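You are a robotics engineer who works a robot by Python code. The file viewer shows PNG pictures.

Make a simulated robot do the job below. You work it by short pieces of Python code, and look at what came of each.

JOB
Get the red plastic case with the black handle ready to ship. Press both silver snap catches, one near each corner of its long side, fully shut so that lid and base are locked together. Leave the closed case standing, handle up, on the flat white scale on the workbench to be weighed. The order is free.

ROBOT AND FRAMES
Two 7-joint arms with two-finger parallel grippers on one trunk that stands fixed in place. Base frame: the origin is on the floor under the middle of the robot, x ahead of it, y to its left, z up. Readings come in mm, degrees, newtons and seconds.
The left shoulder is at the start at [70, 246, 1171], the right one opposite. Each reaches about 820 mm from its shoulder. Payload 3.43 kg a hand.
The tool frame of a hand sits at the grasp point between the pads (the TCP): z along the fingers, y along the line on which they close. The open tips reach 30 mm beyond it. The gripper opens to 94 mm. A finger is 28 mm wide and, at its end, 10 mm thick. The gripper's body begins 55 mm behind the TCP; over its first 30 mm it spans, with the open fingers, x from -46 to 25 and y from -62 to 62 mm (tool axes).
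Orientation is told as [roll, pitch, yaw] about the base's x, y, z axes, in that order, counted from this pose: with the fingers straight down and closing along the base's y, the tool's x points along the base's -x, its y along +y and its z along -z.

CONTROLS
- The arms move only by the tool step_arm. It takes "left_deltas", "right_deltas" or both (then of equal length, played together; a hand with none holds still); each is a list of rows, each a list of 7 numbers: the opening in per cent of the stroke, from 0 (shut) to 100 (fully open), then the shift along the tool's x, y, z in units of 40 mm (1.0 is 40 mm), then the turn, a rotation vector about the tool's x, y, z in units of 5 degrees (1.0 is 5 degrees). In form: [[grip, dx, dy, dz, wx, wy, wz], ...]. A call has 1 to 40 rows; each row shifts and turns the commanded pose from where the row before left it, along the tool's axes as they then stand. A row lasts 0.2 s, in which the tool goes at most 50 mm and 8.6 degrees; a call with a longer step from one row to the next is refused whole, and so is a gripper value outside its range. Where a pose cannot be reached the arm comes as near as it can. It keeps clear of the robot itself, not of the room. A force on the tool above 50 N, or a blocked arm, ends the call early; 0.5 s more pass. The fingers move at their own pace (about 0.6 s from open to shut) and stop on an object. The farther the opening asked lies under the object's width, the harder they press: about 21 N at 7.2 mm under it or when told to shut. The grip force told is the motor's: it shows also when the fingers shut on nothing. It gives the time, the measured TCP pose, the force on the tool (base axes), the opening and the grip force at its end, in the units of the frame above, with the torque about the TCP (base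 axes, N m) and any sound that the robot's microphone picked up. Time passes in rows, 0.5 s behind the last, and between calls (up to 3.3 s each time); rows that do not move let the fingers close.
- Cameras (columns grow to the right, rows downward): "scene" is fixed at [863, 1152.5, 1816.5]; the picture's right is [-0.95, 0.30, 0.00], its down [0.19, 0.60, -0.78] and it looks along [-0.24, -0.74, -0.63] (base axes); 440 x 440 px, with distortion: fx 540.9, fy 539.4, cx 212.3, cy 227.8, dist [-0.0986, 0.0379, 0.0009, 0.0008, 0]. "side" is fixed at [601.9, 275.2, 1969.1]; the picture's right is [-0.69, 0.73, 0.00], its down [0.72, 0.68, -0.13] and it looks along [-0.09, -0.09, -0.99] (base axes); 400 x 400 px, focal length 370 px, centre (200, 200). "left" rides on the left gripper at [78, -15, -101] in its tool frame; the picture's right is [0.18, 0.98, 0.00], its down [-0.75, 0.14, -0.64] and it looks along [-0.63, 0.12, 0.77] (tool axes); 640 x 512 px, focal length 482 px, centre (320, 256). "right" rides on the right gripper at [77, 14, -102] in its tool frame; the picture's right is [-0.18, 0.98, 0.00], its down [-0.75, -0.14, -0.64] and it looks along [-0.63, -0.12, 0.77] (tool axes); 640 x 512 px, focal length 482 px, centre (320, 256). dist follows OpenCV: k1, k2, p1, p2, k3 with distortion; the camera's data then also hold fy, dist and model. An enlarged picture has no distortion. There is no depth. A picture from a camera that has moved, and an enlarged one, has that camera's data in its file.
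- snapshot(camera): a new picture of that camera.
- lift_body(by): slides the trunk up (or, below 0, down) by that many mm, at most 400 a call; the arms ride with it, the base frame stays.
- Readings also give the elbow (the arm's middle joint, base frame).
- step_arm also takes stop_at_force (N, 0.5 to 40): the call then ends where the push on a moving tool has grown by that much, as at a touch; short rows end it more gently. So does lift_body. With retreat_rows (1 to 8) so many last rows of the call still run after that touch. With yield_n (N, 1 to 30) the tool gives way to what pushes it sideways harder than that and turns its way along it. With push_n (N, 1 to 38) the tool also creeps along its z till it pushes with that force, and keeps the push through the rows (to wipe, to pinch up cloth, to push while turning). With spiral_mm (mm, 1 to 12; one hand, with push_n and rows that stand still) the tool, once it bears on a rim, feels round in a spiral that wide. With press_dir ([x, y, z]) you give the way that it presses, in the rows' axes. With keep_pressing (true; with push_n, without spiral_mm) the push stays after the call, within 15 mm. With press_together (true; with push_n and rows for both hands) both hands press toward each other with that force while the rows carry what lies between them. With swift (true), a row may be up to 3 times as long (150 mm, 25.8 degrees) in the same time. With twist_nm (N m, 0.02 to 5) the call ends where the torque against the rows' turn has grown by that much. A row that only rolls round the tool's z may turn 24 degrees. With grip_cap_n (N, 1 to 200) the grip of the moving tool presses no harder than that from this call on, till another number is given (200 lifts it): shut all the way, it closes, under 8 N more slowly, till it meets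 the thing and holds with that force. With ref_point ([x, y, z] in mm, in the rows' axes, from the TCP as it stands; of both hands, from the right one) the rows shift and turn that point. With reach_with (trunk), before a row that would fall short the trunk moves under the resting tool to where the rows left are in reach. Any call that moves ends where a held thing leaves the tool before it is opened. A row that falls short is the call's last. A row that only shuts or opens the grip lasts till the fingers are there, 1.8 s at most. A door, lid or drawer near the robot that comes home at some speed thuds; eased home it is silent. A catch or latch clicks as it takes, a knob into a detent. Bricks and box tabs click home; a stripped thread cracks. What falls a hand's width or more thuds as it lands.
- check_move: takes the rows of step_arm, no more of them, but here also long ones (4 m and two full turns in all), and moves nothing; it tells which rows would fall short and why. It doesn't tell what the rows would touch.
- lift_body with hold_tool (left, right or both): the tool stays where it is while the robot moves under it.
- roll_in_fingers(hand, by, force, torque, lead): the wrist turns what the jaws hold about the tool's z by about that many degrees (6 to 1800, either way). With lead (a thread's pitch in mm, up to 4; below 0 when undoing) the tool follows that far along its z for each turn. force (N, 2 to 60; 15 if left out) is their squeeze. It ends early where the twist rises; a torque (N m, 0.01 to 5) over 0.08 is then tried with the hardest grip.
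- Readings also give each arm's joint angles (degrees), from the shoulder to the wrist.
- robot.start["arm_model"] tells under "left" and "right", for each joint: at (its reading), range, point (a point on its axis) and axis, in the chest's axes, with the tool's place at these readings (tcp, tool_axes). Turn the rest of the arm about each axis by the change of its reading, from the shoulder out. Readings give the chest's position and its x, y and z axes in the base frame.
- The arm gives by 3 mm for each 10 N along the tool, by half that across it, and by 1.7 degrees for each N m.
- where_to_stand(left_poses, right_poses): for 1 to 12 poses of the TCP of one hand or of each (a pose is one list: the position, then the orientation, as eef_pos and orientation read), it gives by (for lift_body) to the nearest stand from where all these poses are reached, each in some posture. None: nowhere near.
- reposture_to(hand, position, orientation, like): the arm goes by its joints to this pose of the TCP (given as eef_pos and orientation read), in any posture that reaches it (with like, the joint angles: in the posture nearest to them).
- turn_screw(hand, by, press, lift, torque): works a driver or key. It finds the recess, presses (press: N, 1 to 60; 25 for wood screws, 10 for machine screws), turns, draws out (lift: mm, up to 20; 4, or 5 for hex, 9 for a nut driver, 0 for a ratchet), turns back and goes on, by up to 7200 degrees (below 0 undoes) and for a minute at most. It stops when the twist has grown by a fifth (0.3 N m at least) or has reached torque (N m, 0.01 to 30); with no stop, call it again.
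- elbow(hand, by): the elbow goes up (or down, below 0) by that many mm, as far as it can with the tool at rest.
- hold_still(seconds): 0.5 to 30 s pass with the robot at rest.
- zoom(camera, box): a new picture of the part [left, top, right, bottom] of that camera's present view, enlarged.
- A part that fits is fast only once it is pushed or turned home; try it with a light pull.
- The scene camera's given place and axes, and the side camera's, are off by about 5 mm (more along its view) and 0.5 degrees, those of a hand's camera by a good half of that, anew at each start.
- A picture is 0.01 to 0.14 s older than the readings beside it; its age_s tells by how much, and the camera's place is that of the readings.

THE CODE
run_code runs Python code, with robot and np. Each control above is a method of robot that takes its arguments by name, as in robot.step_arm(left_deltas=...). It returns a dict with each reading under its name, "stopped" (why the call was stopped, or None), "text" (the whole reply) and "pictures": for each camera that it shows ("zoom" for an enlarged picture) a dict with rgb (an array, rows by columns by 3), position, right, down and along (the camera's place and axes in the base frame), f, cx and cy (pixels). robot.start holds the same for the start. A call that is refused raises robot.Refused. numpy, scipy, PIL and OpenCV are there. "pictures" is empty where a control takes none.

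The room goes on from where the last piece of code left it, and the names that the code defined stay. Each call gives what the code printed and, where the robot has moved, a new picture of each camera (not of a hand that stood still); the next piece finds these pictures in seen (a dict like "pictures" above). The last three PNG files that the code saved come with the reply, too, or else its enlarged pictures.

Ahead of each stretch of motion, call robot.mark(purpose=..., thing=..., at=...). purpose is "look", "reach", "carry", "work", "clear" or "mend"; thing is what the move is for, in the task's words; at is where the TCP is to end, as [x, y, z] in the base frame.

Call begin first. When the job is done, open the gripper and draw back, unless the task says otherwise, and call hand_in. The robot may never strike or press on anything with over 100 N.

Request:
begin()

```text
The code runs in /workdir/runs/start0.
time_s: 0.0
left_eef_pos: [392.1, 326.6, 1202.1]
left_orientation: [0.1, 0.0, 0.0]
left_ft_force: [0.9, 0.3, -0.9]
left_torque: [-0.03, -0.01, 0.01]
left_gripper_width: 93.5
left_grasp_force: 0.1
left_joint angles: [167.5, 66.0, 40.7, 112.4, -10.1, -130.2, 84.8]
left_elbow: [122.3, 505.3, 1299.0]
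right_eef_pos: [423.0, -16.6, 1252.2]
right_orientation: [0.0, 0.0, -0.1]
right_ft_force: [-0.7, -0.3, 0.3]
right_torque: [0.0, -0.04, 0.01]
right_gripper_width: 94.0
right_grasp_force: 0.1
right_joint angles: [121.5, 18.4, 97.5, 85.0, 66.4, 139.1, -159.7]
right_elbow: [310.5, -311.6, 1320.8]
trunk travel left (down, up): [-751.0, 89.0]
chest position: [1.2, 0.5, 1171.3]
chest axes: [[1.0, -0.0004, -0.0001], [0.0004, 1.0, -0.0001], [0.0001, 0.0001, 1.0]]
at 0 s; pictures: scene, right, left, side
```

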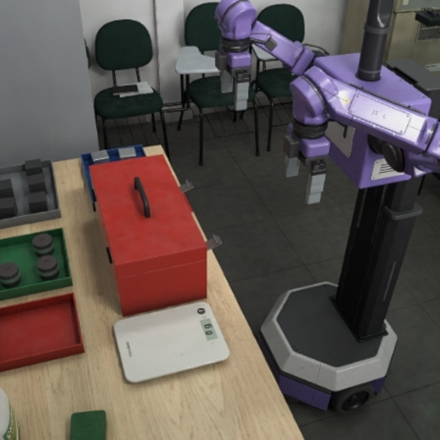

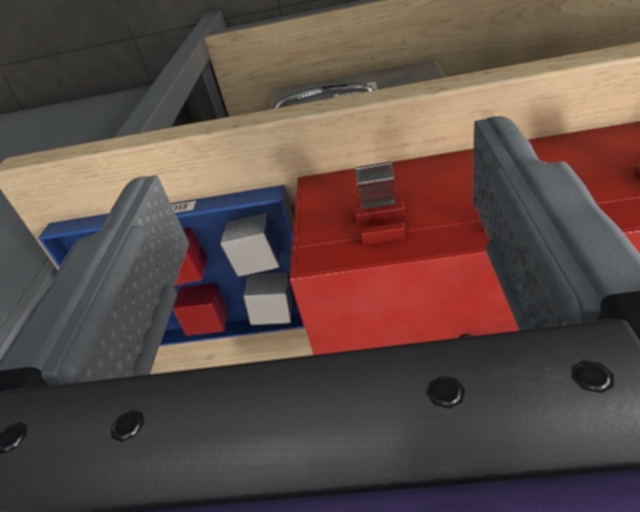

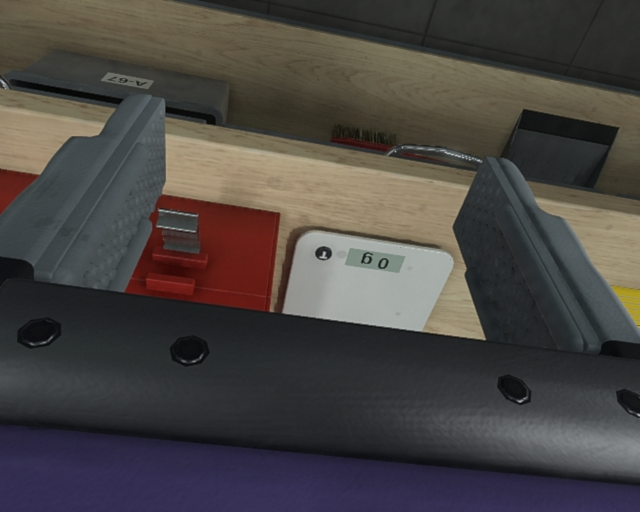

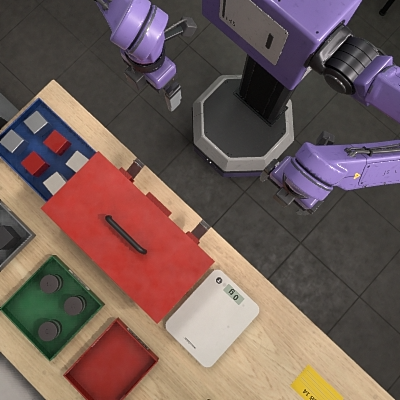

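```python
print(robot.start.keys())
for k,v in robot.start['pictures'].items():
    print(k,{a:(b if a!='rgb' else b.shape) for a,b in v.items()})
print(robot.start['arm_model'])
from PIL import Image
def save(p,name): Image.fromarray(p['rgb'].astype(np.uint8)).save(name)
z1=robot.zoom(camera='scene',box=[70,130,250,310]); 
print(z1['pictures'].keys(), {a:(b if a!='rgb' else b.shape) for a,b in z1['pictures']['zoom'].items()})
z2=robot.zoom(camera='side',box=[30,130,270,370])
z3=robot.zoom(camera='scene',box=[165,170,245,260])
```

```text
dict_keys(['stopped', 'text', 'time_s', 'left_eef_pos', 'left_orientation', 'left_ft_force', 'left_torque', 'left_gripper_width', 'left_grasp_force', 'left_joint angles', 'left_elbow', 'right_eef_pos', 'right_orientation', 'right_ft_force', 'right_torque', 'right_gripper_width', 'right_grasp_force', 'right_joint angles', 'right_elbow', 'trunk travel left (down, up)', 'chest position', 'chest axes', 'pictures', 'arm_model'])
scene {'position': array([ 863. , 1152.5, 1816.5]), 'right': array([-0.9523,  0.305 ,  0.    ]), 'down': array([ 0.1926,  0.6015, -0.7753]), 'along': array([-0.2365, -0.7384, -0.6316]), 'f': 540.9, 'cx': 212.3, 'cy': 227.8, 'fy': 539.4, 'dist': array([-0.0986,  0.0379,  0.0009,  0.0008,  0.    ]), 'model': 'radial', 'age_s': 0.088, 'rgb': (440, 440, 3)}
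right {'position': array([ 347.1,   -1.8, 1352.3]), 'right': array([ 1.841e-01,  9.829e-01, -4.000e-04]), 'down': array([ 0.7534, -0.1408,  0.6424]), 'along': array([ 0.6313, -0.1187, -0.7664]), 'f': 482.1, 'cx': 320.0, 'cy': 256.0, 'age_s': 0.097, 'rgb': (512, 640, 3)}
left {'position': array([ 313.8,  312.2, 1302.2]), 'right': array([-0.184 ,  0.983 , -0.0012]), 'down': array([0.7536, 0.1419, 0.6418]), 'along': array([ 0.6311,  0.1171, -0.7668]), 'f': 482.1, 'cx': 320.0, 'cy': 256.0, 'age_s': 0.083, 'rgb': (512, 640, 3)}
side {'position': array([ 601.9,  275.2, 1969.1]), 'right': array([-0.6857,  0.7279,  0.    ]), 'down': array([ 0.7219,  0.68  , -0.1279]), 'along': array([-0.0931, -0.0877, -0.9918]), 'f': 370.3, 'cx': 200.0, 'cy': 200.0, 'age_s': 0.088, 'rgb': (400, 400, 3)}
{'left': {'at': [167.49, 65.95, 40.7, 112.37, -10.09, -130.19, 84.78], 'range': [[-66.0, 170.0], [-23.0, 147.0], [-147.0, 147.0], [2.0, 144.0], [-164.0, 164.0], [-164.0, 164.0], [-172.0, 172.0]], 'point': [[69.9, 176.9, 0.1], [69.9, 246.1, 0.1], [77.5, 325.4, 34.7], [121.2, 502.6, 127.7], [215.8, 461.2, 168.4], [391.0, 326.2, 221.7], [391.0, 326.2, 166.7]], 'axis': [[0.0, -1.0, -0.0001], [-0.9763, 0.0, 0.2165], [-0.0882, -0.9132, -0.3979], [0.4868, 0.309, -0.817], [-0.7701, 0.5933, -0.2344], [-0.8627, -0.0795, 0.4994], [-0.0009, -0.0001, 1.0]], 'slides': [False, False, False, False, False, False, False], 'tcp': [391.1, 326.2, 31.7], 'tool_axes': [[-1.0, -0.0007, -0.0009], [-0.0007, 1.0, 0.0001], [0.0009, 0.0001, -1.0]]}, 'right': {'at': [121.46, 18.36, 97.51, 84.97, 66.39, 139.1, -159.69], 'range': [[-66.0, 170.0], [-23.0, 147.0], [-147.0, 147.0], [2.0, 144.0], [-164.0, 164.0], [-164.0, 164.0], [-172.0, 172.0]], 'point': [[69.9, -177.2, 0.1], [69.9, -246.4, 0.0], [140.2, -273.8, 43.1], [310.1, -309.8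, 151.6], [362.2, -224.2, 199.5], [423.3, -17.3, 271.6], [423.3, -17.2, 216.6]], 'axis': [[0.0, -1.0, -0.0001], [0.522, 0.0001, -0.8529], [0.8095, -0.3151, 0.4954], [-0.5527, -0.1241, 0.8241], [0.2684, 0.9097, 0.3169], [-0.3001, 0.8125, -0.4998], [-0.0001, 0.0004, -1.0]], 'slides': [False, False, False, False, False, False, False], 'tcp': [423.3, -17.2, 81.6], 'tool_axes': [[-1.0, 0.0007, 0.0001], [0.0007, 1.0, 0.0004], [-0.0001, 0.0004, -1.0]]}}
dict_keys(['zoom']) {'position': array([ 863. , 1152.5, 1816.5]), 'right': array([-0.9523,  0.305 ,  0.    ]), 'down': array([ 0.1926,  0.6015, -0.7753]), 'along': array([-0.2365, -0.7384, -0.6316]), 'f': 1305.4, 'cx': 347.8, 'cy': 239.3, 'age_s': 0.088, 'rgb': (440, 440, 3)}
at 0 s; pictures: 002_zoom.png, 003_zoom.png, 004_zoom.png
```

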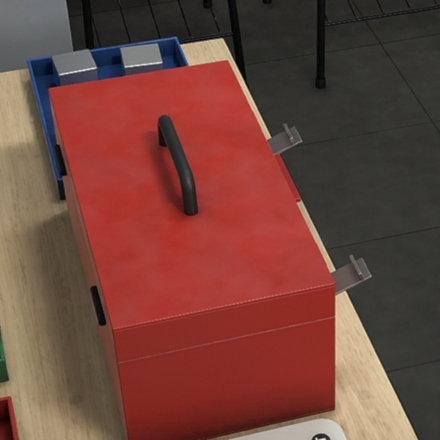

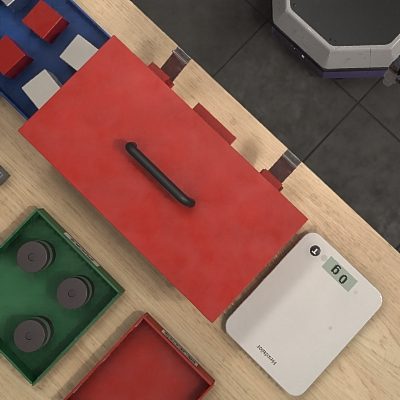

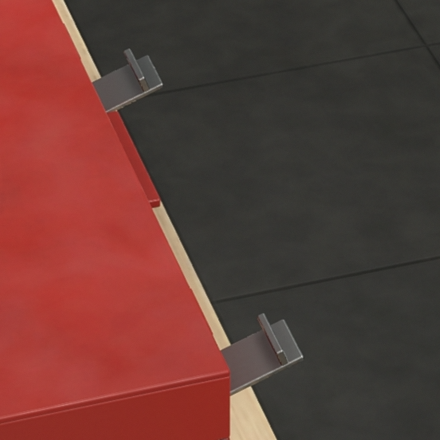

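```python
Z={}
Z['sc_case']=z1['pictures']['zoom'];Z['sd_case']=z2['pictures']['zoom'];Z['sc_catch']=z3['pictures']['zoom']
Z['r_catch']=robot.zoom(camera='right',box=[320,145,440,265])['pictures']['zoom']
Z['l_catch']=robot.zoom(camera='left',box=[120,190,240,310])['pictures']['zoom']
Z['sd_catch']=robot.zoom(camera='side',box=[110,145,220,255])['pictures']['zoom']
for k in Z: print(k,Z[k]['rgb'].shape,Z[k]['f'],Z[k]['cx'],Z[k]['cy'])
```

```text
sc_case (440, 440, 3) 1305.4 347.8 239.3
sd_case (400, 400, 3) 617.2 283.3 116.7
sc_catch (440, 440, 3) 2630.5 255.5 282.6
r_catch (512, 640, 3) 2057.0 64.0 473.6
l_catch (512, 640, 3) 2057.0 917.3 281.6
sd_catch (400, 400, 3) 1346.6 327.3 200.0
at 0 s; pictures: 005_zoom.png, 006_zoom.png, 007_zoom.png
```

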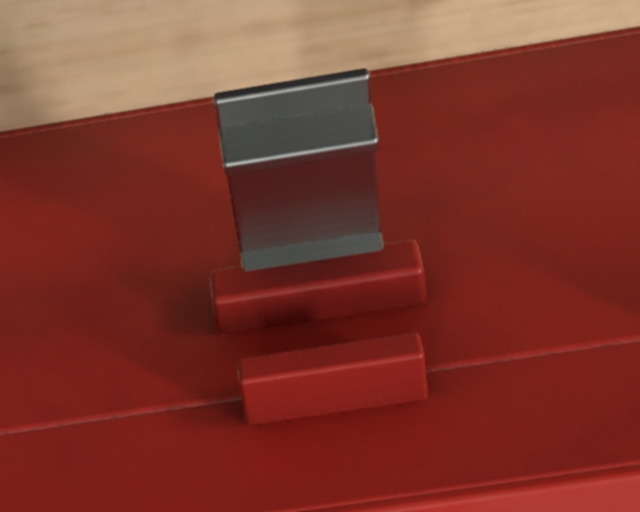

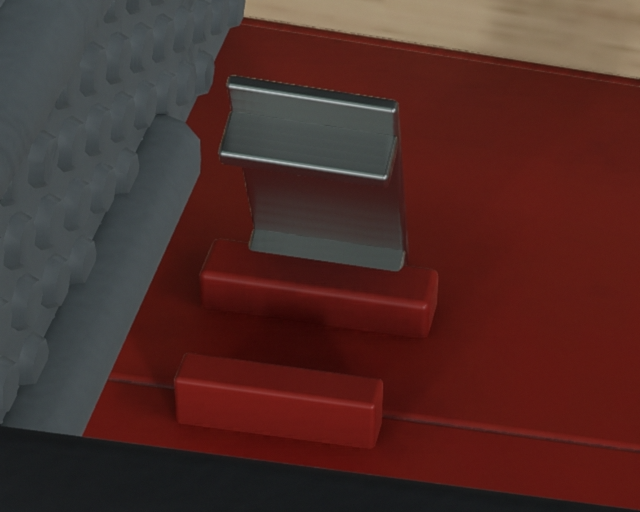

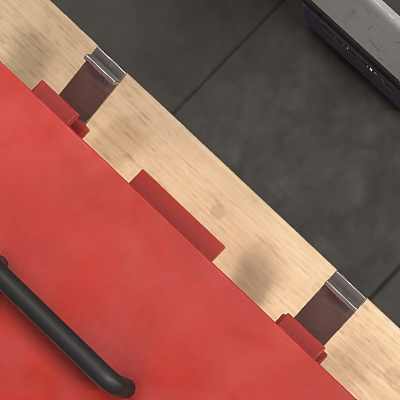

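```python
import cv2
def ray(p,u,v):
    fy=p.get('fy',p['f'])
    if 'dist' in p:
        K=np.array([[p['f'],0,p['cx']],[0,fy,p['cy']],[0,0,1]])
        x,y=cv2.undistortPoints(np.array([[[u,v]]],float),K,np.array(p['dist']))[0,0]
    else: x,y=(u-p['cx'])/p['f'],(v-p['cy'])/fy
    d=x*np.array(p['right'])+y*np.array(p['down'])+np.array(p['along'])
    return np.array(p['position'],float),d/np.linalg.norm(d)
def tri(*obs):
    A=np.zeros((3,3));b=np.zeros(3);R=[ray(*o) for o in obs]
    for o,d in R:
        M=np.eye(3)-np.outer(d,d);A+=M;b+=M@o
    X=np.linalg.solve(A,b)
    return X.round(1),[round(float(np.linalg.norm(np.cross(X-o,d))),1) for o,d in R]
def onz(p,u,v,z):
    o,d=ray(p,u,v);return (o+d*(z-o[2])/d[2]).round(1)
def onplane(p,u,v,P,n):
    o,d=ray(p,u,v);return (o+d*np.dot(np.array(P)-o,n)/np.dot(d,n)).round(1)
def proj(p,X):
    r=np.array(X,float)-p['position'];x,y=r@p['right']/(r@p['along']),r@p['down']/(r@p['along'])
    if 'dist' in p:
        k1,k2,p1,p2,k3=p['dist'];r2=x*x+y*y;s=1+k1*r2+k2*r2*r2+k3*r2**3
        x,y=x*s+2*p1*x*y+p2*(r2+2*x*x),y*s+p1*(r2+2*y*y)+2*p2*x*y
    return np.array([p['cx']+p['f']*x,p['cy']+p.get('fy',p['f'])*y])
S=robot.start['pictures']
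sc,sd=Z['sc_case'],Z['sd_case']
print('top front right',tri((sc,227,60),(sd,114,36),(S['right'],292,279)))
print('top back right',tri((sc,49,88),(sd,19,130)))
print('top front left',tri((sc,334,284),(sd,308,219)))
print('top back left',tri((sc,114,329),(sd,212,322)))
print('handle end R',tri((sc,165,119),(sd,130,146)))
print('handle foot L',tri((sc,191,211),(sd,191,203)))
print('bottom front left',tri((sc,335,409),(S['left'],280,212)))
Z['sc_scale']=robot.zoom(camera='scene',box=[100,275,240,415])['pictures']['zoom']
Z['sd_scale']=robot.zoom(camera='side',box=[155,260,270,375])['pictures']['zoom']
Z['l_scale']=robot.zoom(camera='left',box=[255,180,475,356])['pictures']['zoom']
```

```text
top front right (array([ 607. ,  -75.1, 1058.7]), [3.5, 4.6, 1.7])
top back right (array([ 803.1,  -79.2, 1055.3]), [2.7, 2.7])
top front left (array([ 605.4,  322.7, 1058. ]), [4.4, 4.4])
top back left (array([ 802.9,  322.6, 1059.5]), [2.0, 2.0])
handle end R (array([ 703.1,   65.8, 1087.9]), [2.9, 2.9])
handle foot L (array([ 704.5,  182.9, 1059. ]), [3.2, 3.2])
bottom front left (array([605.4, 320.3, 892. ]), [4.8, 4.8])
at 0 s; pictures: 008_zoom.png, 009_zoom.png, 010_zoom.png
```

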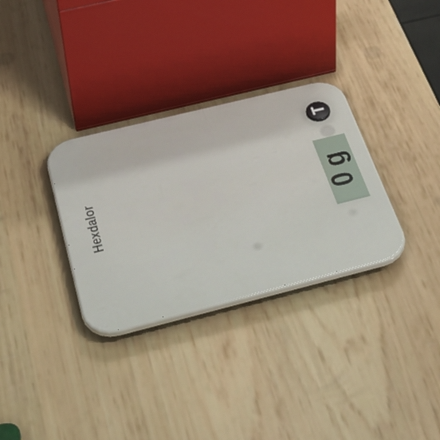

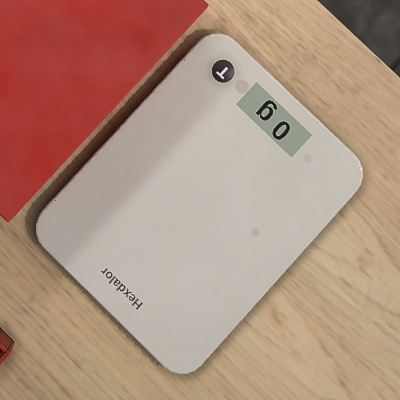

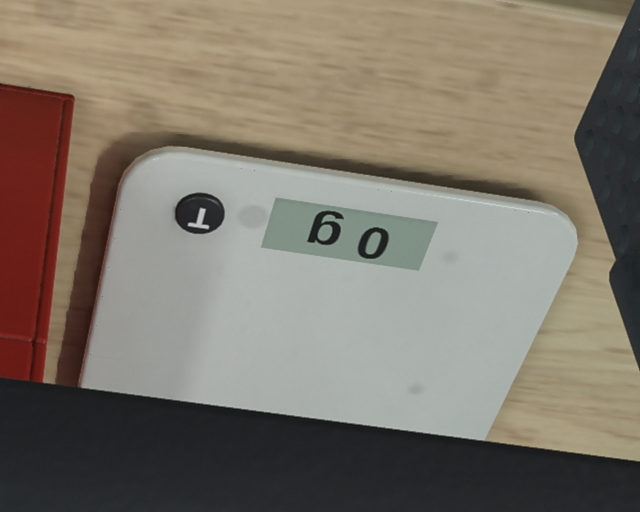

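```python
a,b,c=Z['sc_scale'],Z['sd_scale'],Z['l_scale']
print('T',tri((a,318,111),(b,223,71),(c,200,214)))
print('disp1',tri((a,350,132),(b,252,82),(c,275,198)))
print('disp2',tri((a,370,196),(b,312,133),(c,438,222)))
print('disp3',tri((a,338,204),(b,293,157),(c,419,270)))
print('disp4',tri((a,312,141),(b,236,105),(c,261,247)))
print('spot',tri((a,257,246),(b,255,232),(c,416,389)))
for uv in [(212,25),(372,174),(186,384),(27,230)]: print(onz(b,*uv,910))
for uv in [(339,78),(414,255),(88,341),(43,150)]: print(onz(a,*uv,910))
# catches
s,d,r,l=Z['sc_catch'],Z['sd_catch'],Z['r_catch'],Z['l_catch']
print('R tip -y',tri((s,149,54),(d,98,46),(r,217,95)))
print('R tip +y',tri((s,163,84),(d,127,74),(r,367,72)))
print('R hook -y',tri((s,126,49),(d,86,56),(r,225,165)))
print('R hook +y',tri((s,140,79),(d,116,84),(r,377,141)))
print('L tip -y',tri((s,284,319),(d,338,271),(l,229,81)))
print('L tip +y',tri((s,303,357),(d,368,298),(l,397,105)))
print('L hook -y',tri((s,260,315),(d,326,282),(l,221,154)))
print('L hook +y',tri((s,279,353),(d,356,310),(l,388,177)))
Z['sc_catchL']=robot.zoom(camera='scene',box=[196,222,232,258])['pictures']['zoom']
Z['sc_handle']=robot.zoom(camera='scene',box=[112,167,172,227])['pictures']['zoom']
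Z['sd_handle']=robot.zoom(camera='side',box=[94,204,158,268])['pictures']['zoom']
```

```text
T (array([633.6, 374. , 913.6]), [6.2, 3.3, 3.3])
disp1 (array([620.8, 398.4, 913.6]), [3.0, 0.9, 3.1])
disp2 (array([621.1, 459. , 913.7]), [6.9, 3.7, 3.4])
disp3 (array([644.8, 459.6, 914.3]), [6.6, 3.9, 3.3])
disp4 (array([645.8, 399.4, 913. ]), [6.2, 3.4, 3.4])
spot (array([707.3, 476.9, 914.2]), [6.2, 3.3, 3.5])
[610.6 345.1 910. ]
[608.8 518.  910. ]
[827.1 519.  910. ]
[828.7 347.5 910. ]
[612.9 339.6 910. ]
[613.3 507.8 910. ]
[832.7 507.6 910. ]
[833.5 341.8 910. ]
R tip -y (array([548. , -10.9, 999.7]), [4.0, 4.6, 1.5])
R tip +y (array([548.5,  18.6, 999.2]), [4.0, 4.7, 1.2])
R hook -y (array([ 560.3,  -11. , 1005.3]), [4.5, 5.2, 1.2])
R hook +y (array([ 560.5,   19. , 1005.1]), [4.8, 5.5, 1.0])
L tip -y (array([546.2, 227.7, 995.1]), [6.1, 4.1, 2.4])
L tip +y (array([546. , 257.2, 995. ]), [6.5, 4.3, 2.6])
L hook -y (array([ 558.4,  227.3, 1000.6]), [6.0, 4.2, 2.2])
L hook +y (array([ 558.3,  257. , 1000.6]), [6.2, 4.1, 2.5])
at 0 s; pictures: 011_zoom.png, 012_zoom.png, 013_zoom.png
```

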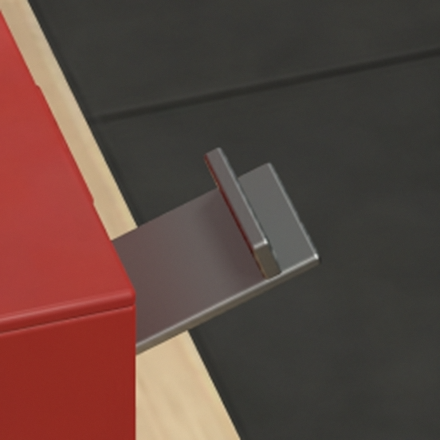

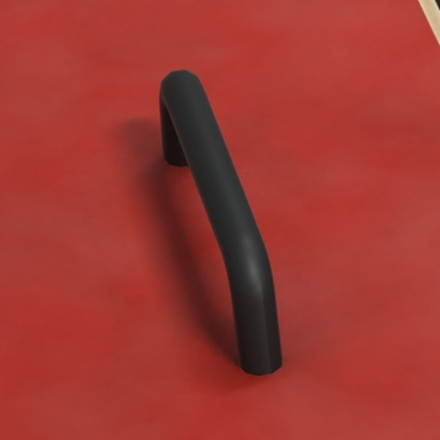

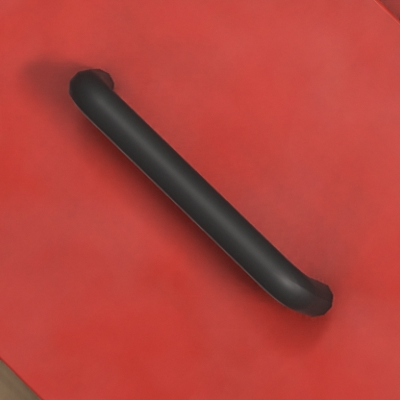

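```python
from scipy.optimize import least_squares
from scipy.spatial.transform import Rotation as Rot
sc,sd=Z['sc_case'],Z['sd_case']
OBS={
'tfr':[('scene',sc,227,60),('side',sd,114,36),('right',S['right'],292,279)],
'tbr':[('scene',sc,49,88),('side',sd,19,130)],
'tfl':[('scene',sc,334,284),('side',sd,308,219)],
'tbl':[('scene',sc,114,329),('side',sd,212,322)],
'bfl':[('scene',a,335,71),('left',c,74,95)],
'T':[('scene',a,318,111),('side',b,223,71),('left',c,200,214)],
'd2':[('scene',a,370,196),('side',b,312,133),('left',c,438,222)],
'd3':[('scene',a,338,204),('side',b,293,157),('left',c,419,270)],
'd4':[('scene',a,312,141),('side',b,236,105),('left',c,261,247)],
'spot':[('scene',a,257,246),('side',b,255,232),('left',c,416,389)],
'Rt1':[('scene',s,149,54),('side',d,98,46),('right',r,217,97)],
'Rt2':[('scene',s,163,84),('side',d,127,74),('right',r,367,73)],
'Rh1':[('scene',s,126,49),('side',d,86,56),('right',r,225,165)],
'Rh2':[('scene',s,140,79),('side',d,116,84),('right',r,377,141)],
'Lt1':[('scene',s,284,319),('side',d,338,271),('left',l,229,84)],
'Lt2':[('scene',s,303,357),('side',d,368,298),('left',l,397,108)],
'Lh1':[('scene',s,261,315),('side',d,326,282),('left',l,221,154)],
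'Lh2':[('scene',s,280,353),('side',d,356,310),('left',l,388,177)],
}
cams=['scene','side','left','right'];names=list(OBS)
def adj(p,e):
    q=dict(p);R=Rot.from_rotvec(np.radians(e[3:]))
    q['position']=np.array(p['position'])+e[:3]
    for k in('right','down','along'):q[k]=R.apply(p[k])
    return q
X0=np.array([tri(*[o[1:] for o in OBS[n]])[0] for n in names])
def res(x):
    E=x[:24].reshape(4,6);X=x[24:].reshape(-1,3);out=[]
    for i,cn in enumerate(cams):
        k=1 if i<2 else .55
        out+=list(E[i,:3]/(4*k))+list(E[i,3:]/(.35*k))
    for n,P in zip(names,X):
        for cn,p,u,v in OBS[n]:
            out+=list((proj(adj(p,E[cams.index(cn)]),P)-[u,v])/1.5)
    P=dict(zip(names,X))
    for k in('tbr','tfl','tbl'): out.append((P[k][2]-P['tfr'][2])/.7)
    for k in('d3','d4','spot'): out.append((P[k][2]-P['d2'][2])/.5)
    return np.array(out)
sol=least_squares(res,np.r_[np.zeros(24),X0.ravel()])
E=sol.x[:24].reshape(4,6);print(E.round(2),sol.cost)
for n,P in zip(names,sol.x[24:].reshape(-1,3)):print(n,P.round(1))
def C(cn,p):return adj(p,E[cams.index(cn)])
```

```text
[[-1.26  3.29  2.39 -0.03  0.3  -0.1 ]
 [ 0.51 -0.27 -5.3  -0.06 -0.02 -0.02]
 [ 2.44 -0.53  1.94 -0.03 -0.2   0.03]
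 [-2.21 -0.38 -1.06 -0.01  0.13 -0.01]] 8.35052500177288
tfr [ 602.9  -74.3 1060.3]
tbr [ 798.6  -75.6 1060.3]
tfl [ 602.2  322.6 1060.3]
tbl [ 798.6  321.9 1060.3]
bfl [602.  323.2 900. ]
T [631.4 373.8 919. ]
d2 [619.3 458.5 918.6]
d3 [642.9 458.7 918.7]
d4 [643.3 398.9 918.5]
spot [705.  476.  918.6]
Rt1 [ 544.1  -10.1 1002.1]
Rt2 [ 544.7   18.8 1001.2]
Rh1 [ 556.3  -10.5 1007.2]
Rh2 [ 556.6   19.  1006.7]
Lt1 [ 544.4  229.1 1001.8]
Lt2 [ 544.4  258.6 1001.5]
Lh1 [ 556.2  228.8 1007.1]
Lh2 [ 556.2  258.3 1006.8]
at 0 s; pictures: none, as the robot has not moved
```

```python
rr,ll=C('right',r),C('left',l)
ny=np.array([0,1.,0]);nx=np.array([1.,0,0])
print('RIGHT, -y side plane')
for n,uv in dict(tip=(217,97),tip_out=(217,93),hookbase=(221,128),hook=(225,165),lev_a=(241,254),lev_b=(244,270)).items(): print(n,onplane(rr,*uv,[0,-10.4,0],ny))
for n,uv in dict(tip=(367,73),hookbase=(372,104),hook=(377,141),lev_a=(381,233),lev_b=(383,249)).items(): print(n,onplane(rr,*uv,[0,19.2,0],ny))
print('LEFT')
for n,uv in dict(tip=(229,84),tip_out=(230,76),hookbase=(231,111),hook=(221,154),lev_a=(252,231),lev_b=(249,249)).items(): print(n,onplane(ll,*uv,[0,228.8,0],ny))
for n,uv in dict(tip=(397,108),hookbase=(396,138),hook=(388,177),lev_a=(405,252),lev_b=(402,270)).items(): print(n,onplane(ll,*uv,[0,258.5,0],ny))
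print('on front face')
for n,uv in dict(keeper_top_wall1=(177,423),keeper_top_wall2=(376,447),seam=(384,415),seam0=(170,389),lug_wall1=(203,306),lug_wall2=(430,337)).items(): print(n,onplane(ll,*uv,[602.3,0,0],nx))
for n,uv in dict(keeper_top_wall1=(247,424),keeper_top_wall2=(427,398),seam=(430,370),seam0=(238,400),lug_wall1=(219,333),lug_wall2=(425,302)).items(): print(n,onplane(rr,*uv,[602.6,0,0],nx))
print('keeper outer')
print(onplane(ll,176,377,[0,226,0],ny),onplane(ll,378,404,[0,262,0],ny))
dd=C('side',d)
print('keeper side view',onz(dd,42,81,1030),onz(dd,79,116,1030),onz(dd,288,314,1030),onz(dd,325,348,1030),'mid tab',onz(dd,143,169,1030),onz(dd,225,247,1030))
print('lever side view',onz(dd,60,95,985),onz(dd,87,122,985))
cl=C('scene',Z['sc_catchL'])
for n,uv in dict(tip=(319,258),tipb=(320,264),hookb1=(281,272),hookb2=(266,278),hookt1=(267,241),hookt2=(252,248),edge=(137,346),edgeb=(137,355)).items(): print(n,onplane(cl,*uv,[0,258.5,0],ny))
print('handle')
h1,h2=C('scene',Z['sc_handle']),C('side',Z['sd_handle'])
print(onz(h1,261,363,1060.3),onz(h1,177,158,1060.3),onz(h2,315,298,1060.3),onz(h2,97,84,1060.3))
for uv in [(180,85),(195,130),(220,200),(243,255)]:print(onplane(h1,*uv,[700.5,0,0],nx))
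for uv in [(88,92),(185,184),(280,275)]:print(onz(h2,*uv,1090))
print('scale')
for uv in [(212,25),(372,174),(186,384),(27,230)]: print(onz(C('side',b),*uv,918.5))
for uv in [(339,78),(414,255),(88,341),(43,150)]: print(onz(C('scene',a),*uv,918.5))
print('others')
sS,sD=C('scene',S['scene']),C('side',S['side'])
for n,uv,z in [('redtray',(118,318),935),('redtray',(159,358),935),('green',(52,255),935),('green',(105,304),935),('blue',(38,97),935),('yellow',(309,365),900),('yellow',(291,386),900),('edge',(54,80),900),('edge',(375,390),900)]:print(n,onz(sD,*uv,z))
for n,uv,z in [('sponge',(105,410),930),('sponge',(72,413),930),('jar',(15,420),950),('red',(74,293),935),('red',(83,345),935)]:print(n,onz(sS,*uv,z))
```

```text
RIGHT, -y side plane
tip [551.1 -10.4 989.8]
tip_out [553.3 -10.4 984.3]
hookbase [553.7 -10.4 997.5]
hook [ 553.   -10.4 1012.5]
lev_a [584.1 -10.4 997.1]
lev_b [591.  -10.4 992.9]
tip [549.8  19.2 992.3]
hookbase [553.5  19.2 998. ]
hook [ 559.7   19.2 1001.7]
lev_a [593.8  19.2 982.9]
lev_b [597.2  19.2 984. ]
LEFT
tip [ 545.2  228.8 1000.8]
tip_out [ 544.   228.8 1000. ]
hookbase [ 551.7  228.8 1000.1]
hook [ 555.9  228.8 1007.5]
lev_a [589.8 228.8 988. ]
lev_b [592.4 228.8 990.6]
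tip [ 544.6  258.5 1001.2]
hookbase [ 551.3  258.5 1001.3]
hook [ 555.   258.5 1008.2]
lev_a [590.1 258.5 987.5]
lev_b [592.5 258.5 990.3]
on front face
keeper_top_wall1 [ 602.3  225.3 1030.4]
keeper_top_wall2 [ 602.3  261.5 1029.8]
seam [ 602.3  261.3 1021.2]
seam0 [ 602.3  221.7 1021.9]
lug_wall1 [602.3 221.5 998. ]
lug_wall2 [602.3 265.7 998. ]
keeper_top_wall1 [ 602.6  -13.7 1029.6]
keeper_top_wall2 [ 602.6   22.  1029.7]
seam [ 602.6   23.8 1020.9]
seam0 [ 602.6  -15.  1021.5]
lug_wall1 [602.6 -17.6 997.8]
lug_wall2 [602.6  25.9 997.8]
keeper outer
[ 589.3  226.  1031.5] [ 589.3  262.  1031.5]
keeper side view [ 591.5  -13.8 1030. ] [ 591.5   23.  1030. ] [ 591.5  226.1 1030. ] [ 591.   260.8 1030. ] mid tab [ 587.6   82.2 1030. ] [ 587.8  162.1 1030. ]
lever side view [589.3 -10.5 985. ] [590.1  18.3 985. ]
tip [ 544.6  258.5 1001.4]
tipb [544.4 258.5 999.9]
hookb1 [552.2 258.5 999.9]
hookb2 [555.2 258.5 999.1]
hookt1 [ 555.1  258.5 1008.4]
hookt2 [ 558.1  258.5 1007.4]
edge [580.9 258.5 988.8]
edgeb [580.9 258.5 986.5]
handle
[ 700.2  183.1 1060.3] [ 702.6   64.6 1060.3] [ 701.6  182.6 1060.3] [ 700.8   62.4 1060.3]
[ 700.5   73.5 1095. ]
[ 700.5   96.3 1092. ]
[ 700.5  134.2 1089.9]
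[ 700.5  169.3 1092.7]
[ 702.    69.1 1090. ]
[ 701.5  120.3 1090. ]
[ 701.2  170.1 1090. ]
scale
[611.3 342.9 918.5]
[609.5 513.4 918.5]
[825.  514.3 918.5]
[826.5 345.1 918.5]
[606.8 346.9 918.5]
[607.4 514.3 918.5]
[825.8 514.6 918.5]
[826.3 349.7 918.5]
others
redtray [890.4 241.6 935. ]
redtray [888.7 393.5 935. ]
green [896.   -8.9 935. ]
green [888.6 190.2 935. ]
blue [ 609. -367.  935.]
yellow [630.  709.3 900. ]
yellow [704.6 709.5 900. ]
edge [ 538.9 -392.7  900. ]
edge [555.9 882.3 900. ]
sponge [877.2 566.9 930. ]
sponge [937.1 555.5 930. ]
jar [1036.5  554.1  950. ]
red [895.1 249.5 935. ]
red [895.3 405.3 935. ]
at 0 s; pictures: none, as the robot has not moved
```

```python
R0=np.diag([-1.,1,-1])
def o2R(o):return Rot.from_euler('xyz',o,degrees=True).as_matrix()@R0
def R2o(R):return Rot.from_matrix(R@R0).as_euler('xyz',degrees=True)
def Ry(a):return Rot.from_euler('y',a,degrees=True).as_matrix()
def Rz(a):return Rot.from_euler('z',a,degrees=True).as_matrix()
Z['fing']=robot.zoom(camera='scene',box=[265,120,355,210])['pictures']['zoom']
Z['fingR']=robot.zoom(camera='right',box=[40,165,260,385])['pictures']['zoom']
Z['T']=robot.zoom(camera='left',box=[295,228,355,278])['pictures']['zoom']
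for tilt in (20,25,30,35,40):
  for yw in (90,-90):
    R=Ry(-tilt)@Rz(yw)@R0;o=list(R2o(R));z=R[:,2]
    poses=[list(np.array(p)-15*z)+o for p in ([701,123,1090],[701,123,1140],[748,430,1140],[748,430,1108])]
    w=robot.where_to_stand(left_poses=poses)
    print(tilt,yw,np.round(o),w['text'])
for pt in (-60,-75,-90):
    w=robot.where_to_stand(right_poses=[[x,y,z,0,pt,0] for x,z in((500,975),(560,1035)) for y in (4,243)]);print(pt,w['text'])
```

```text
20 90 [-20.   0.  90.] by: None
20 -90 [ 20.   0. -90.] by: None
25 90 [-25.   0.  90.] by: None
25 -90 [ 25.   0. -90.] by: None
30 90 [-30.   0.  90.] by: None
30 -90 [ 30.   0. -90.] by: None
35 90 [-35.   0.  90.] by: None
35 -90 [ 35.   0. -90.] by: None
40 90 [-40.   0.  90.] by: 0.0
40 -90 [ 40.   0. -90.] by: 0.0
-60 by: None
-75 by: None
-90 by: None
at 0 s; pictures: scene, side, 014_zoom.png, 015_zoom.png, 016_zoom.png
```

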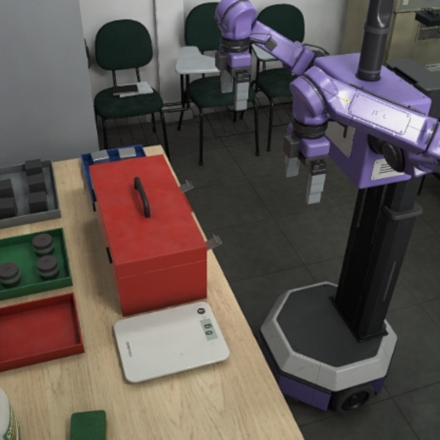

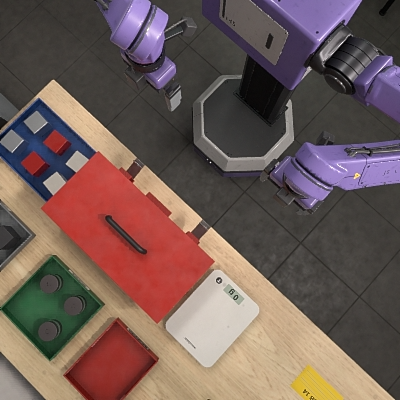

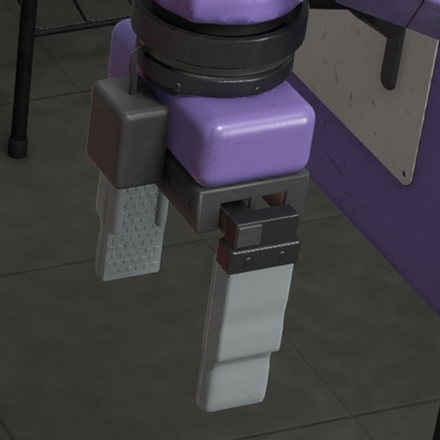

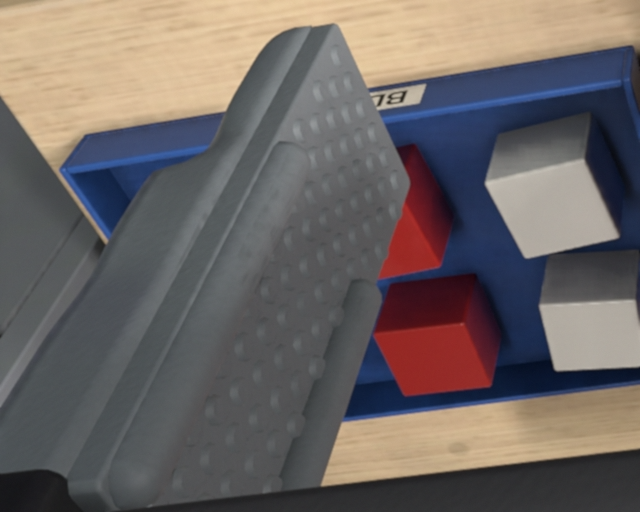

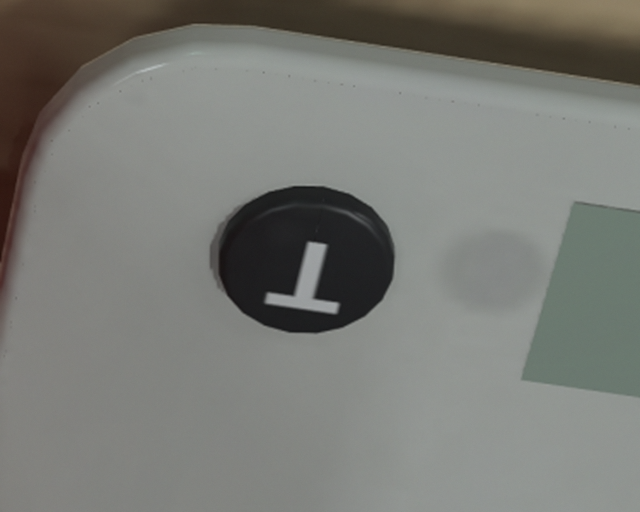

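```python
for pt in (-50,-60,-75,-90):
  for yw in (0,15,30,45):
    out=[]
    for y in (4,243):
        R=o2R([0,pt,yw]);z=R[:,2]
        w=robot.where_to_stand(right_poses=[list(np.array([x,y,zz])-30*z)+[0,pt,yw] for x,zz in((530,970),(590,1035))]);out.append(w['text'])
    print(pt,yw,out)
```

```text
-50 0 ['by: 0.0', 'by: None']
-50 15 ['by: 0.0', 'by: 0.0']
-50 30 ['by: 0.0', 'by: 0.0']
-50 45 ['by: 0.0', 'by: 0.0']
-60 0 ['by: 0.0', 'by: None']
-60 15 ['by: 0.0', 'by: 0.0']
-60 30 ['by: 0.0', 'by: 0.0']
-60 45 ['by: 0.0', 'by: 0.0']
-75 0 ['by: 0.0', 'by: None']
-75 15 ['by: 0.0', 'by: -100.0']
-75 30 ['by: 0.0', 'by: 0.0']
-75 45 ['by: 0.0', 'by: 0.0']
-90 0 ['by: 0.0', 'by: None']
-90 15 ['by: 0.0', 'by: -100.0']
-90 30 ['by: 0.0', 'by: -100.0']
-90 45 ['by: 0.0', 'by: -100.0']
at 0 s; pictures: scene, side
```

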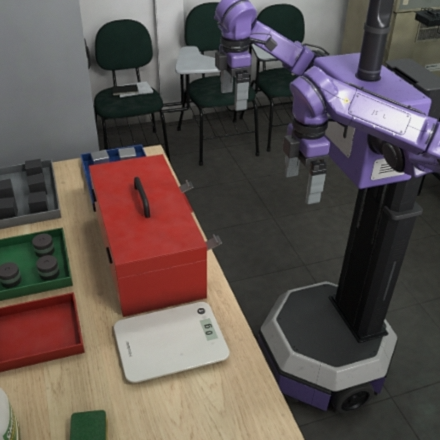

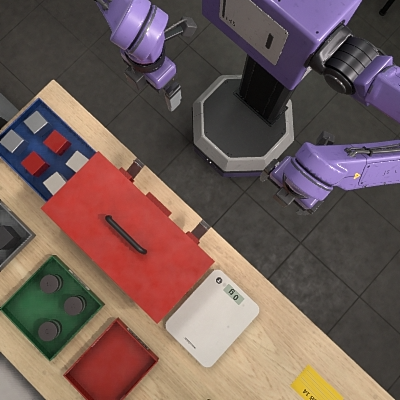

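```python
from scipy.spatial.transform import Slerp
last=robot.start
def pose(h,rd=None):
    rd=rd or last
    return np.array(rd[h+'_eef_pos'],float),o2R(rd[h+'_orientation'])
def rows_from(p,R,seq):
    out=[]
    for q,Q,g in seq:
        out.append([float(g)]+list(map(float,R.T@(q-p)/40))+list(map(float,np.degrees(Rot.from_matrix(R.T@Q).as_rotvec())/5)));p,R=q,Q
    return out
def seg(p,R,g0,q,Q,g1,n,via=None,ease=True):
    sl=Slerp([0,1],Rot.from_matrix([R,Q]));out=[]
    for i in range(1,n+1):
        t=i/n
        if ease:t=.5*t+.5*(3*t*t-2*t**3)
        x=p+(q-p)*t if via is None else (1-t)**2*p+2*t*(1-t)*np.array(via)+t*t*q
        out.append((x,sl(min(t,1)).as_matrix(),g0+(g1-g0)*t))
    return out
def show(rd):
    global last
    last=rd;print(rd['text'])
bar=np.array([701.2,123,1090.])
def Utcp(U,R):return np.array(U,float)-R@np.array([-14,0,30.])
for yw in (90,-90):
    RL=Ry(-42)@Rz(yw)@R0;z=RL[:,2];p,R=pose('left')
    g=bar-13*z
    sq=seg(p,R,100,g-60*z,RL,36,16)+[(g,RL,36),(g+[0,0,45],RL,36),(g+[23,150,45],RL,36),(g+[47,307,45],RL,36),(g+[47,307,18],RL,36)]
    print(yw,robot.check_move(left_deltas=rows_from(p,R,sq))['text'])
p,R=pose('right');RR=o2R([0,-60,0]);RR2=o2R([0,-60,20])
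sq=seg(p,R,100,Utcp([522,4,984],RR),RR,0,16)+[(Utcp(u,RR),RR,0) for u in([553,4,985],[565,4,1018],[588,4,1033],[545,4,1030])]+[(Utcp(u,RR2),RR2,0) for u in([520,235,984],[553,243,985],[565,243,1018],[588,243,1033],[530,230,1030])]
print(robot.check_move(right_deltas=rows_from(p,R,sq)))
```

```text
90 every row is in reach
-90 every row is in reach
{'stopped': None, 'text': 'every row is in reach', 'every row is in reach': '', 'pictures': {}}
at 0 s; pictures: scene, side
```

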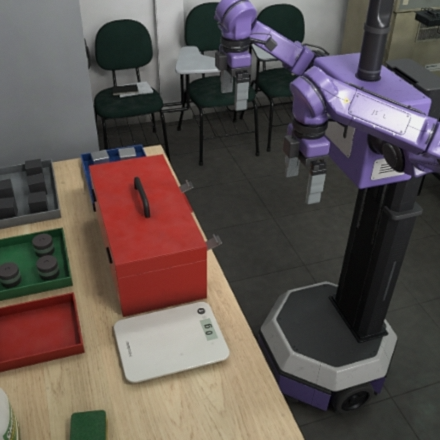

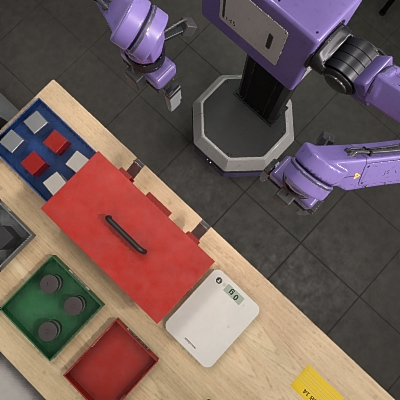

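```python
RL=Ry(-42)@Rz(-90)@R0;zL=RL[:,2];yL=RL[:,1];print(RL.round(2))
pl,Rl=pose('left');pr,Rr=pose('right')
preL=bar-58*zL+4*yL
preR=Utcp([524,4.3,984],RR)
L=rows_from(pl,Rl,seg(pl,Rl,100,preL,RL,38,18,via=preL-90*zL+[0,30,0]))
Rw=rows_from(pr,Rr,seg(pr,Rr,100,preR,RR,0,18,via=[440,0,1030]))
ck=robot.check_move(left_deltas=L,right_deltas=Rw);print(ck['text'])
if 'every row' in ck['text']:
    robot.mark(purpose='reach',thing='black handle of the red case and the right snap catch',at=list(map(float,preL)))
    show(robot.step_arm(left_deltas=L,right_deltas=Rw))
print(preL,preR)
```

```text
[[-0.    0.74  0.67]
 [ 1.    0.    0.  ]
 [-0.    0.67 -0.74]]
every row is in reach
time_s: 4.2
left_eef_pos: [664.3, 122.5, 1135.7]
left_orientation: [41.9, -0.4, -89.8]
left_ft_force: [-0.3, -0.3, 0.2]
left_torque: [0.01, -0.02, 0.01]
left_gripper_width: 36.0
left_grasp_force: 0.1
left_joint angles: [110.7, 32.0, 79.9, 86.8, -84.8, -80.8, -6.9]
left_elbow: [314.3, 377.5, 1255.2]
right_eef_pos: [491.5, 5.6, 986.1]
right_orientation: [-0.5, -60.0, 0.3]
right_ft_force: [0.5, -1.1, 0.2]
right_torque: [-0.02, 0.01, 0.0]
right_gripper_width: 0.0
right_grasp_force: 16.1
right_joint angles: [98.8, 17.3, 67.9, 118.7, -4.3, 106.7, -100.9]
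right_elbow: [354.6, -307.4, 1201.7]
left joints allow a turn about the tool's z of: [160.0, -180.0]
right joints allow a turn about the tool's z of: [340.0, -120.0]
trunk travel left (down, up): [-751.0, 89.0]
chest position: [-0.0, -0.1, 1169.9]
chest axes: [[1.0, 0.0, -0.0001], [0.0, 1.0, -0.0001], [0.0001, 0.0001, 1.0]]
[ 665.36300413  123.         1135.7789223 ] [491.01923789   4.3        986.87564435]
at 4 s; pictures: scene, right, left, side
```

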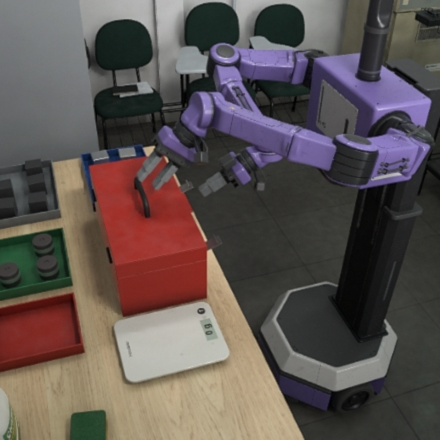

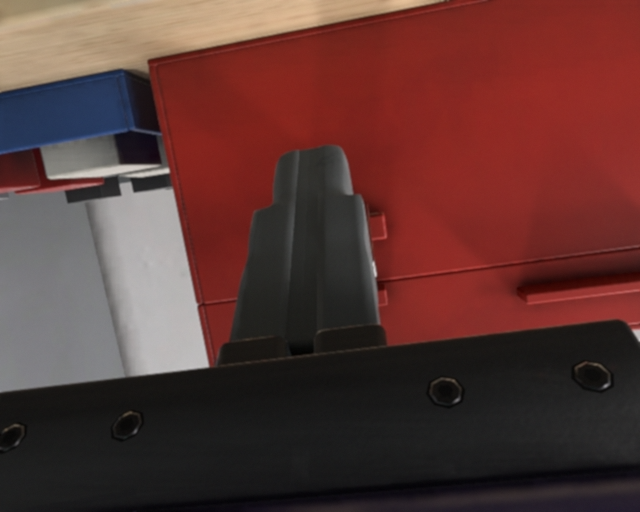

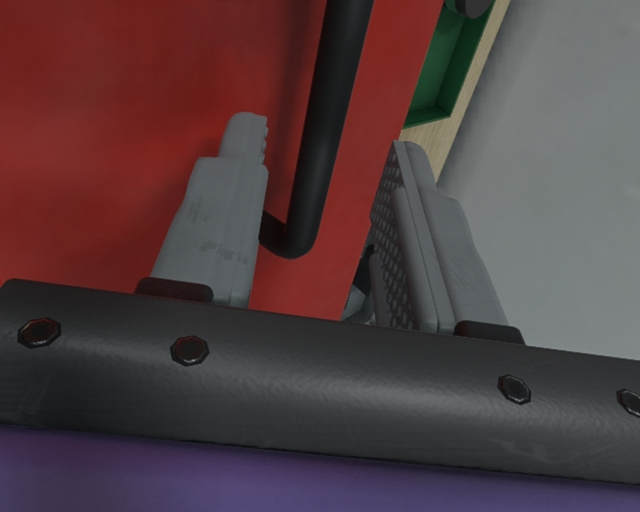

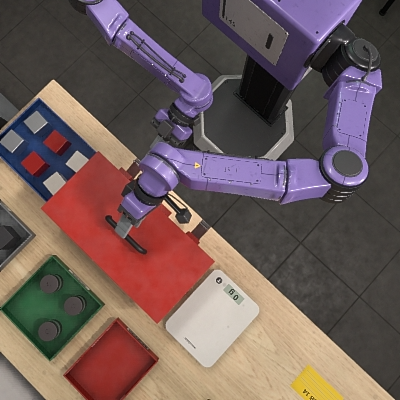

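```python
pL,pR=seen['left'],seen['right']
print('bar proj',[proj(pL,[701.2,y,1090]).round() for y in(70,100,123,140)])
pl,Rl=pose('left')
for uv in [(349,3),(327,115),(308,200)]:
    X=onplane(pL,*uv,bar,zL);print(X,(Rl.T@(X-pl)).round(1))
print('tips proj',[proj(pL,pl+Rl@np.array([14,y,30])).round() for y in(-28,-18,18,28)])
print('lid back edge',onz(pL,443,3,1060.3),onz(pL,342,318,1060.3))
print('R: corner',proj(pR,[602.6,-74.5,900]),'seam',proj(pR,[602.6,-74.5,1021.3]),'lug',proj(pR,[591,26,998]),'tip',proj(pR,[544.5,19,1001]))
pr,Rr=pose('right')
print('tips proj',[proj(pR,pr+Rr@np.array([14,y,30])).round() for y in(-10,0,10)])
zz=robot.zoom(camera='scene',box=[120,135,230,245])['pictures']['zoom']
q=C('scene',zz);print([proj(q,pr+Rr@np.array([x,10,30])).round() for x in(-14,14)],[proj(q,pl+Rl@np.array([14,y,30])).round() for y in(-18,18)])
```

```text
bar proj [array([288., 248.]), array([299., 189.]), array([310., 135.]), array([319.,  89.])]
[ 704.2  167.6 1092.7] [45.3  1.3 58.5]
[ 704.6  131.7 1093. ] [ 9.4  1.5 58.7]
[ 704.3   95.7 1092.8] [-26.6   0.9  58.7]
tips proj [array([231., 124.]), array([265., 129.]), array([385., 150.]), array([417., 155.])]
lid back edge [ 803.4  157.3 1060.3] [ 804.   -64.5 1060.3]
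R: corner [148.10434519  55.68277265] seam [197.86513355 297.81113283] lug [385.18451614 228.98275179] tip [372.53531818 255.05071944]
tips proj [array([276., 148.]), array([309., 143.]), array([342., 137.])]
[array([321., 223.]), array([340., 249.])] [array([138., 215.]), array([ 90., 188.])]
at 4 s; pictures: 071_zoom.png
```

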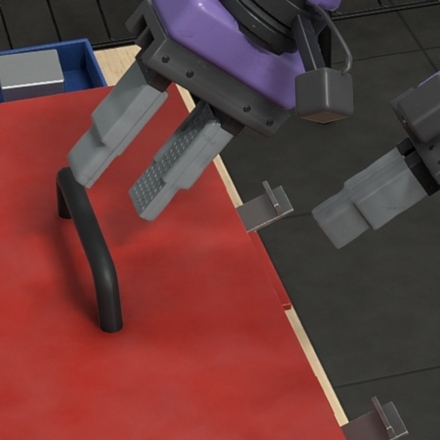

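```python
pl,Rl=pose('left')
bar=np.array([703.2,123,1091.8])
gL=bar-13*zL
sq=seg(pl,Rl,28,gL,RL,28,6)+[(gL,RL,28),(gL,RL,0),(gL,RL,0),(gL,RL,0)]
robot.mark(purpose='reach',thing='black handle of the red case',at=list(map(float,gL)))
show(robot.step_arm(left_deltas=rows_from(pl,Rl,sq)));print(gL)
zz=robot.zoom(camera='scene',box=[110,145,210,245])['pictures']['zoom']
```

```text
time_s: 6.8
left_eef_pos: [694.7, 124.5, 1103.3]
left_orientation: [42.0, 0.3, -90.4]
left_ft_force: [-1.1, -0.1, 1.2]
left_mean force: [-0.63, -0.39, 0.77]
left_torque: [0.08, 0.0, 0.01]
left_gripper_width: 13.8
left_grasp_force: 20.2
left_joint angles: [105.5, 29.0, 79.5, 79.9, -89.5, -75.5, -11.4]
left_elbow: [329.5, 360.9, 1237.5]
right_eef_pos: [492.2, 4.9, 987.0]
right_orientation: [-0.5, -60.0, 0.4]
right_ft_force: [-0.6, 1.0, 1.0]
right_mean force: [-0.15, 0.25, -0.04]
right_torque: [-0.01, 0.01, -0.01]
right_gripper_width: 0.0
right_grasp_force: 16.5
right_joint angles: [97.6, 17.7, 68.4, 118.7, -5.4, 107.1, -101.8]
right_elbow: [356.0, -308.5, 1196.6]
left joints allow a turn about the tool's z of: [160.0, -180.0]
trunk travel left (down, up): [-751.0, 89.0]
chest position: [-0.9, -0.4, 1172.5]
chest axes: [[1.0, 0.0, 0.0003], [0.0, 1.0, 0.0001], [-0.0003, -0.0001, 1.0]]
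[ 694.50130212  123.         1101.46088273]
at 7 s; pictures: scene, left, side, 073_zoom.png
```

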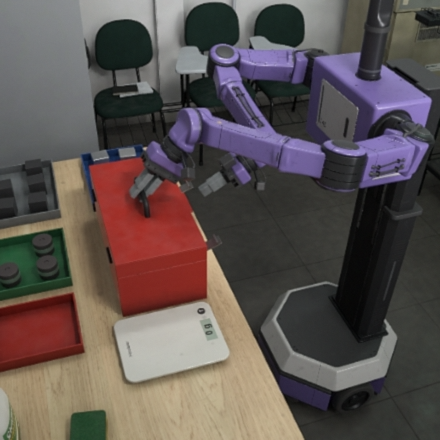

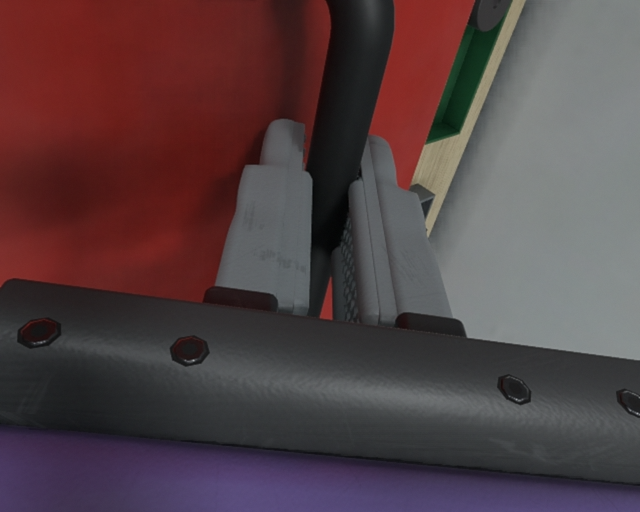

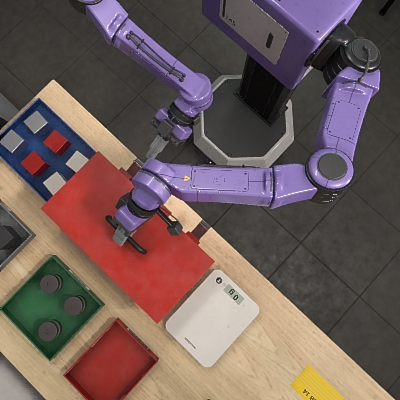

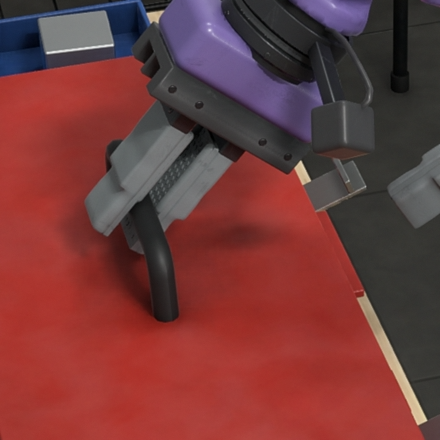

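```python
def arc(y,phis,r=40):
    return [[596-r*np.sin(f)-10*np.cos(f),y,992+r*np.cos(f)-10*np.sin(f)] for f in np.radians(phis)]
pr,Rr=pose('right')
Us=[[536,4.3,985],[548,4.3,988]]+arc(4.3,[70,58,46,34,22,12])+[[583,4.3,1031.5],[588,4.3,1032]]
print(np.round(Us))
sq=[(Utcp(u,RR),RR,0) for u in Us]
robot.mark(purpose='work',thing='right silver snap catch',at=list(map(float,sq[-1][0])))
show(robot.step_arm(right_deltas=rows_from(pr,Rr,sq),stop_at_force=14))
def Unow():
    p,R=pose('right');return (p+R@np.array([-14,0,30.])).round(1)
print(Unow())
zz=robot.zoom(camera='scene',box=[155,150,225,220])['pictures']['zoom']
zz=robot.zoom(camera='side',box=[100,140,170,210])['pictures']['zoom']
```

```text
[[ 536.    4.  985.]
 [ 548.    4.  988.]
 [ 555.    4.  996.]
 [ 557.    4. 1005.]
 [ 560.    4. 1013.]
 [ 565.    4. 1020.]
 [ 572.    4. 1025.]
 [ 578.    4. 1029.]
 [ 583.    4. 1032.]
 [ 588.    4. 1032.]]
time_s: 10.8
left_eef_pos: [695.2, 124.6, 1103.3]
left_orientation: [41.9, 0.4, -90.2]
left_ft_force: [2.3, 0.3, 2.9]
left_torque: [0.06, -0.01, 0.04]
left_gripper_width: 13.7
left_grasp_force: 21.1
left_joint angles: [105.6, 28.9, 79.6, 79.6, -89.3, -75.6, -11.6]
left_elbow: [330.3, 360.1, 1236.0]
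right_eef_pos: [551.3, 2.2, 1035.8]
right_orientation: [0.4, -59.9, -0.3]
right_ft_force: [-6.5, -1.6, -0.6]
right_torque: [-0.02, 0.04, -0.07]
right_gripper_width: 0.0
right_grasp_force: 16.4
right_joint angles: [99.3, 20.5, 75.0, 110.6, 3.3, 98.0, -108.4]
right_elbow: [349.6, -322.3, 1208.6]
right joints allow a turn about the tool's z of: [300.0, -120.0]
trunk travel left (down, up): [-751.0, 89.0]
chest position: [-0.4, -0.8, 1171.2]
chest axes: [[1.0, -0.0001, 0.0006], [0.0001, 1.0, 0.0003], [-0.0006, -0.0003, 1.0]]
heard: click
[ 584.3    2.2 1032.9]
at 11 s; pictures: scene, right, side, 076_zoom.png, 077_zoom.png
```

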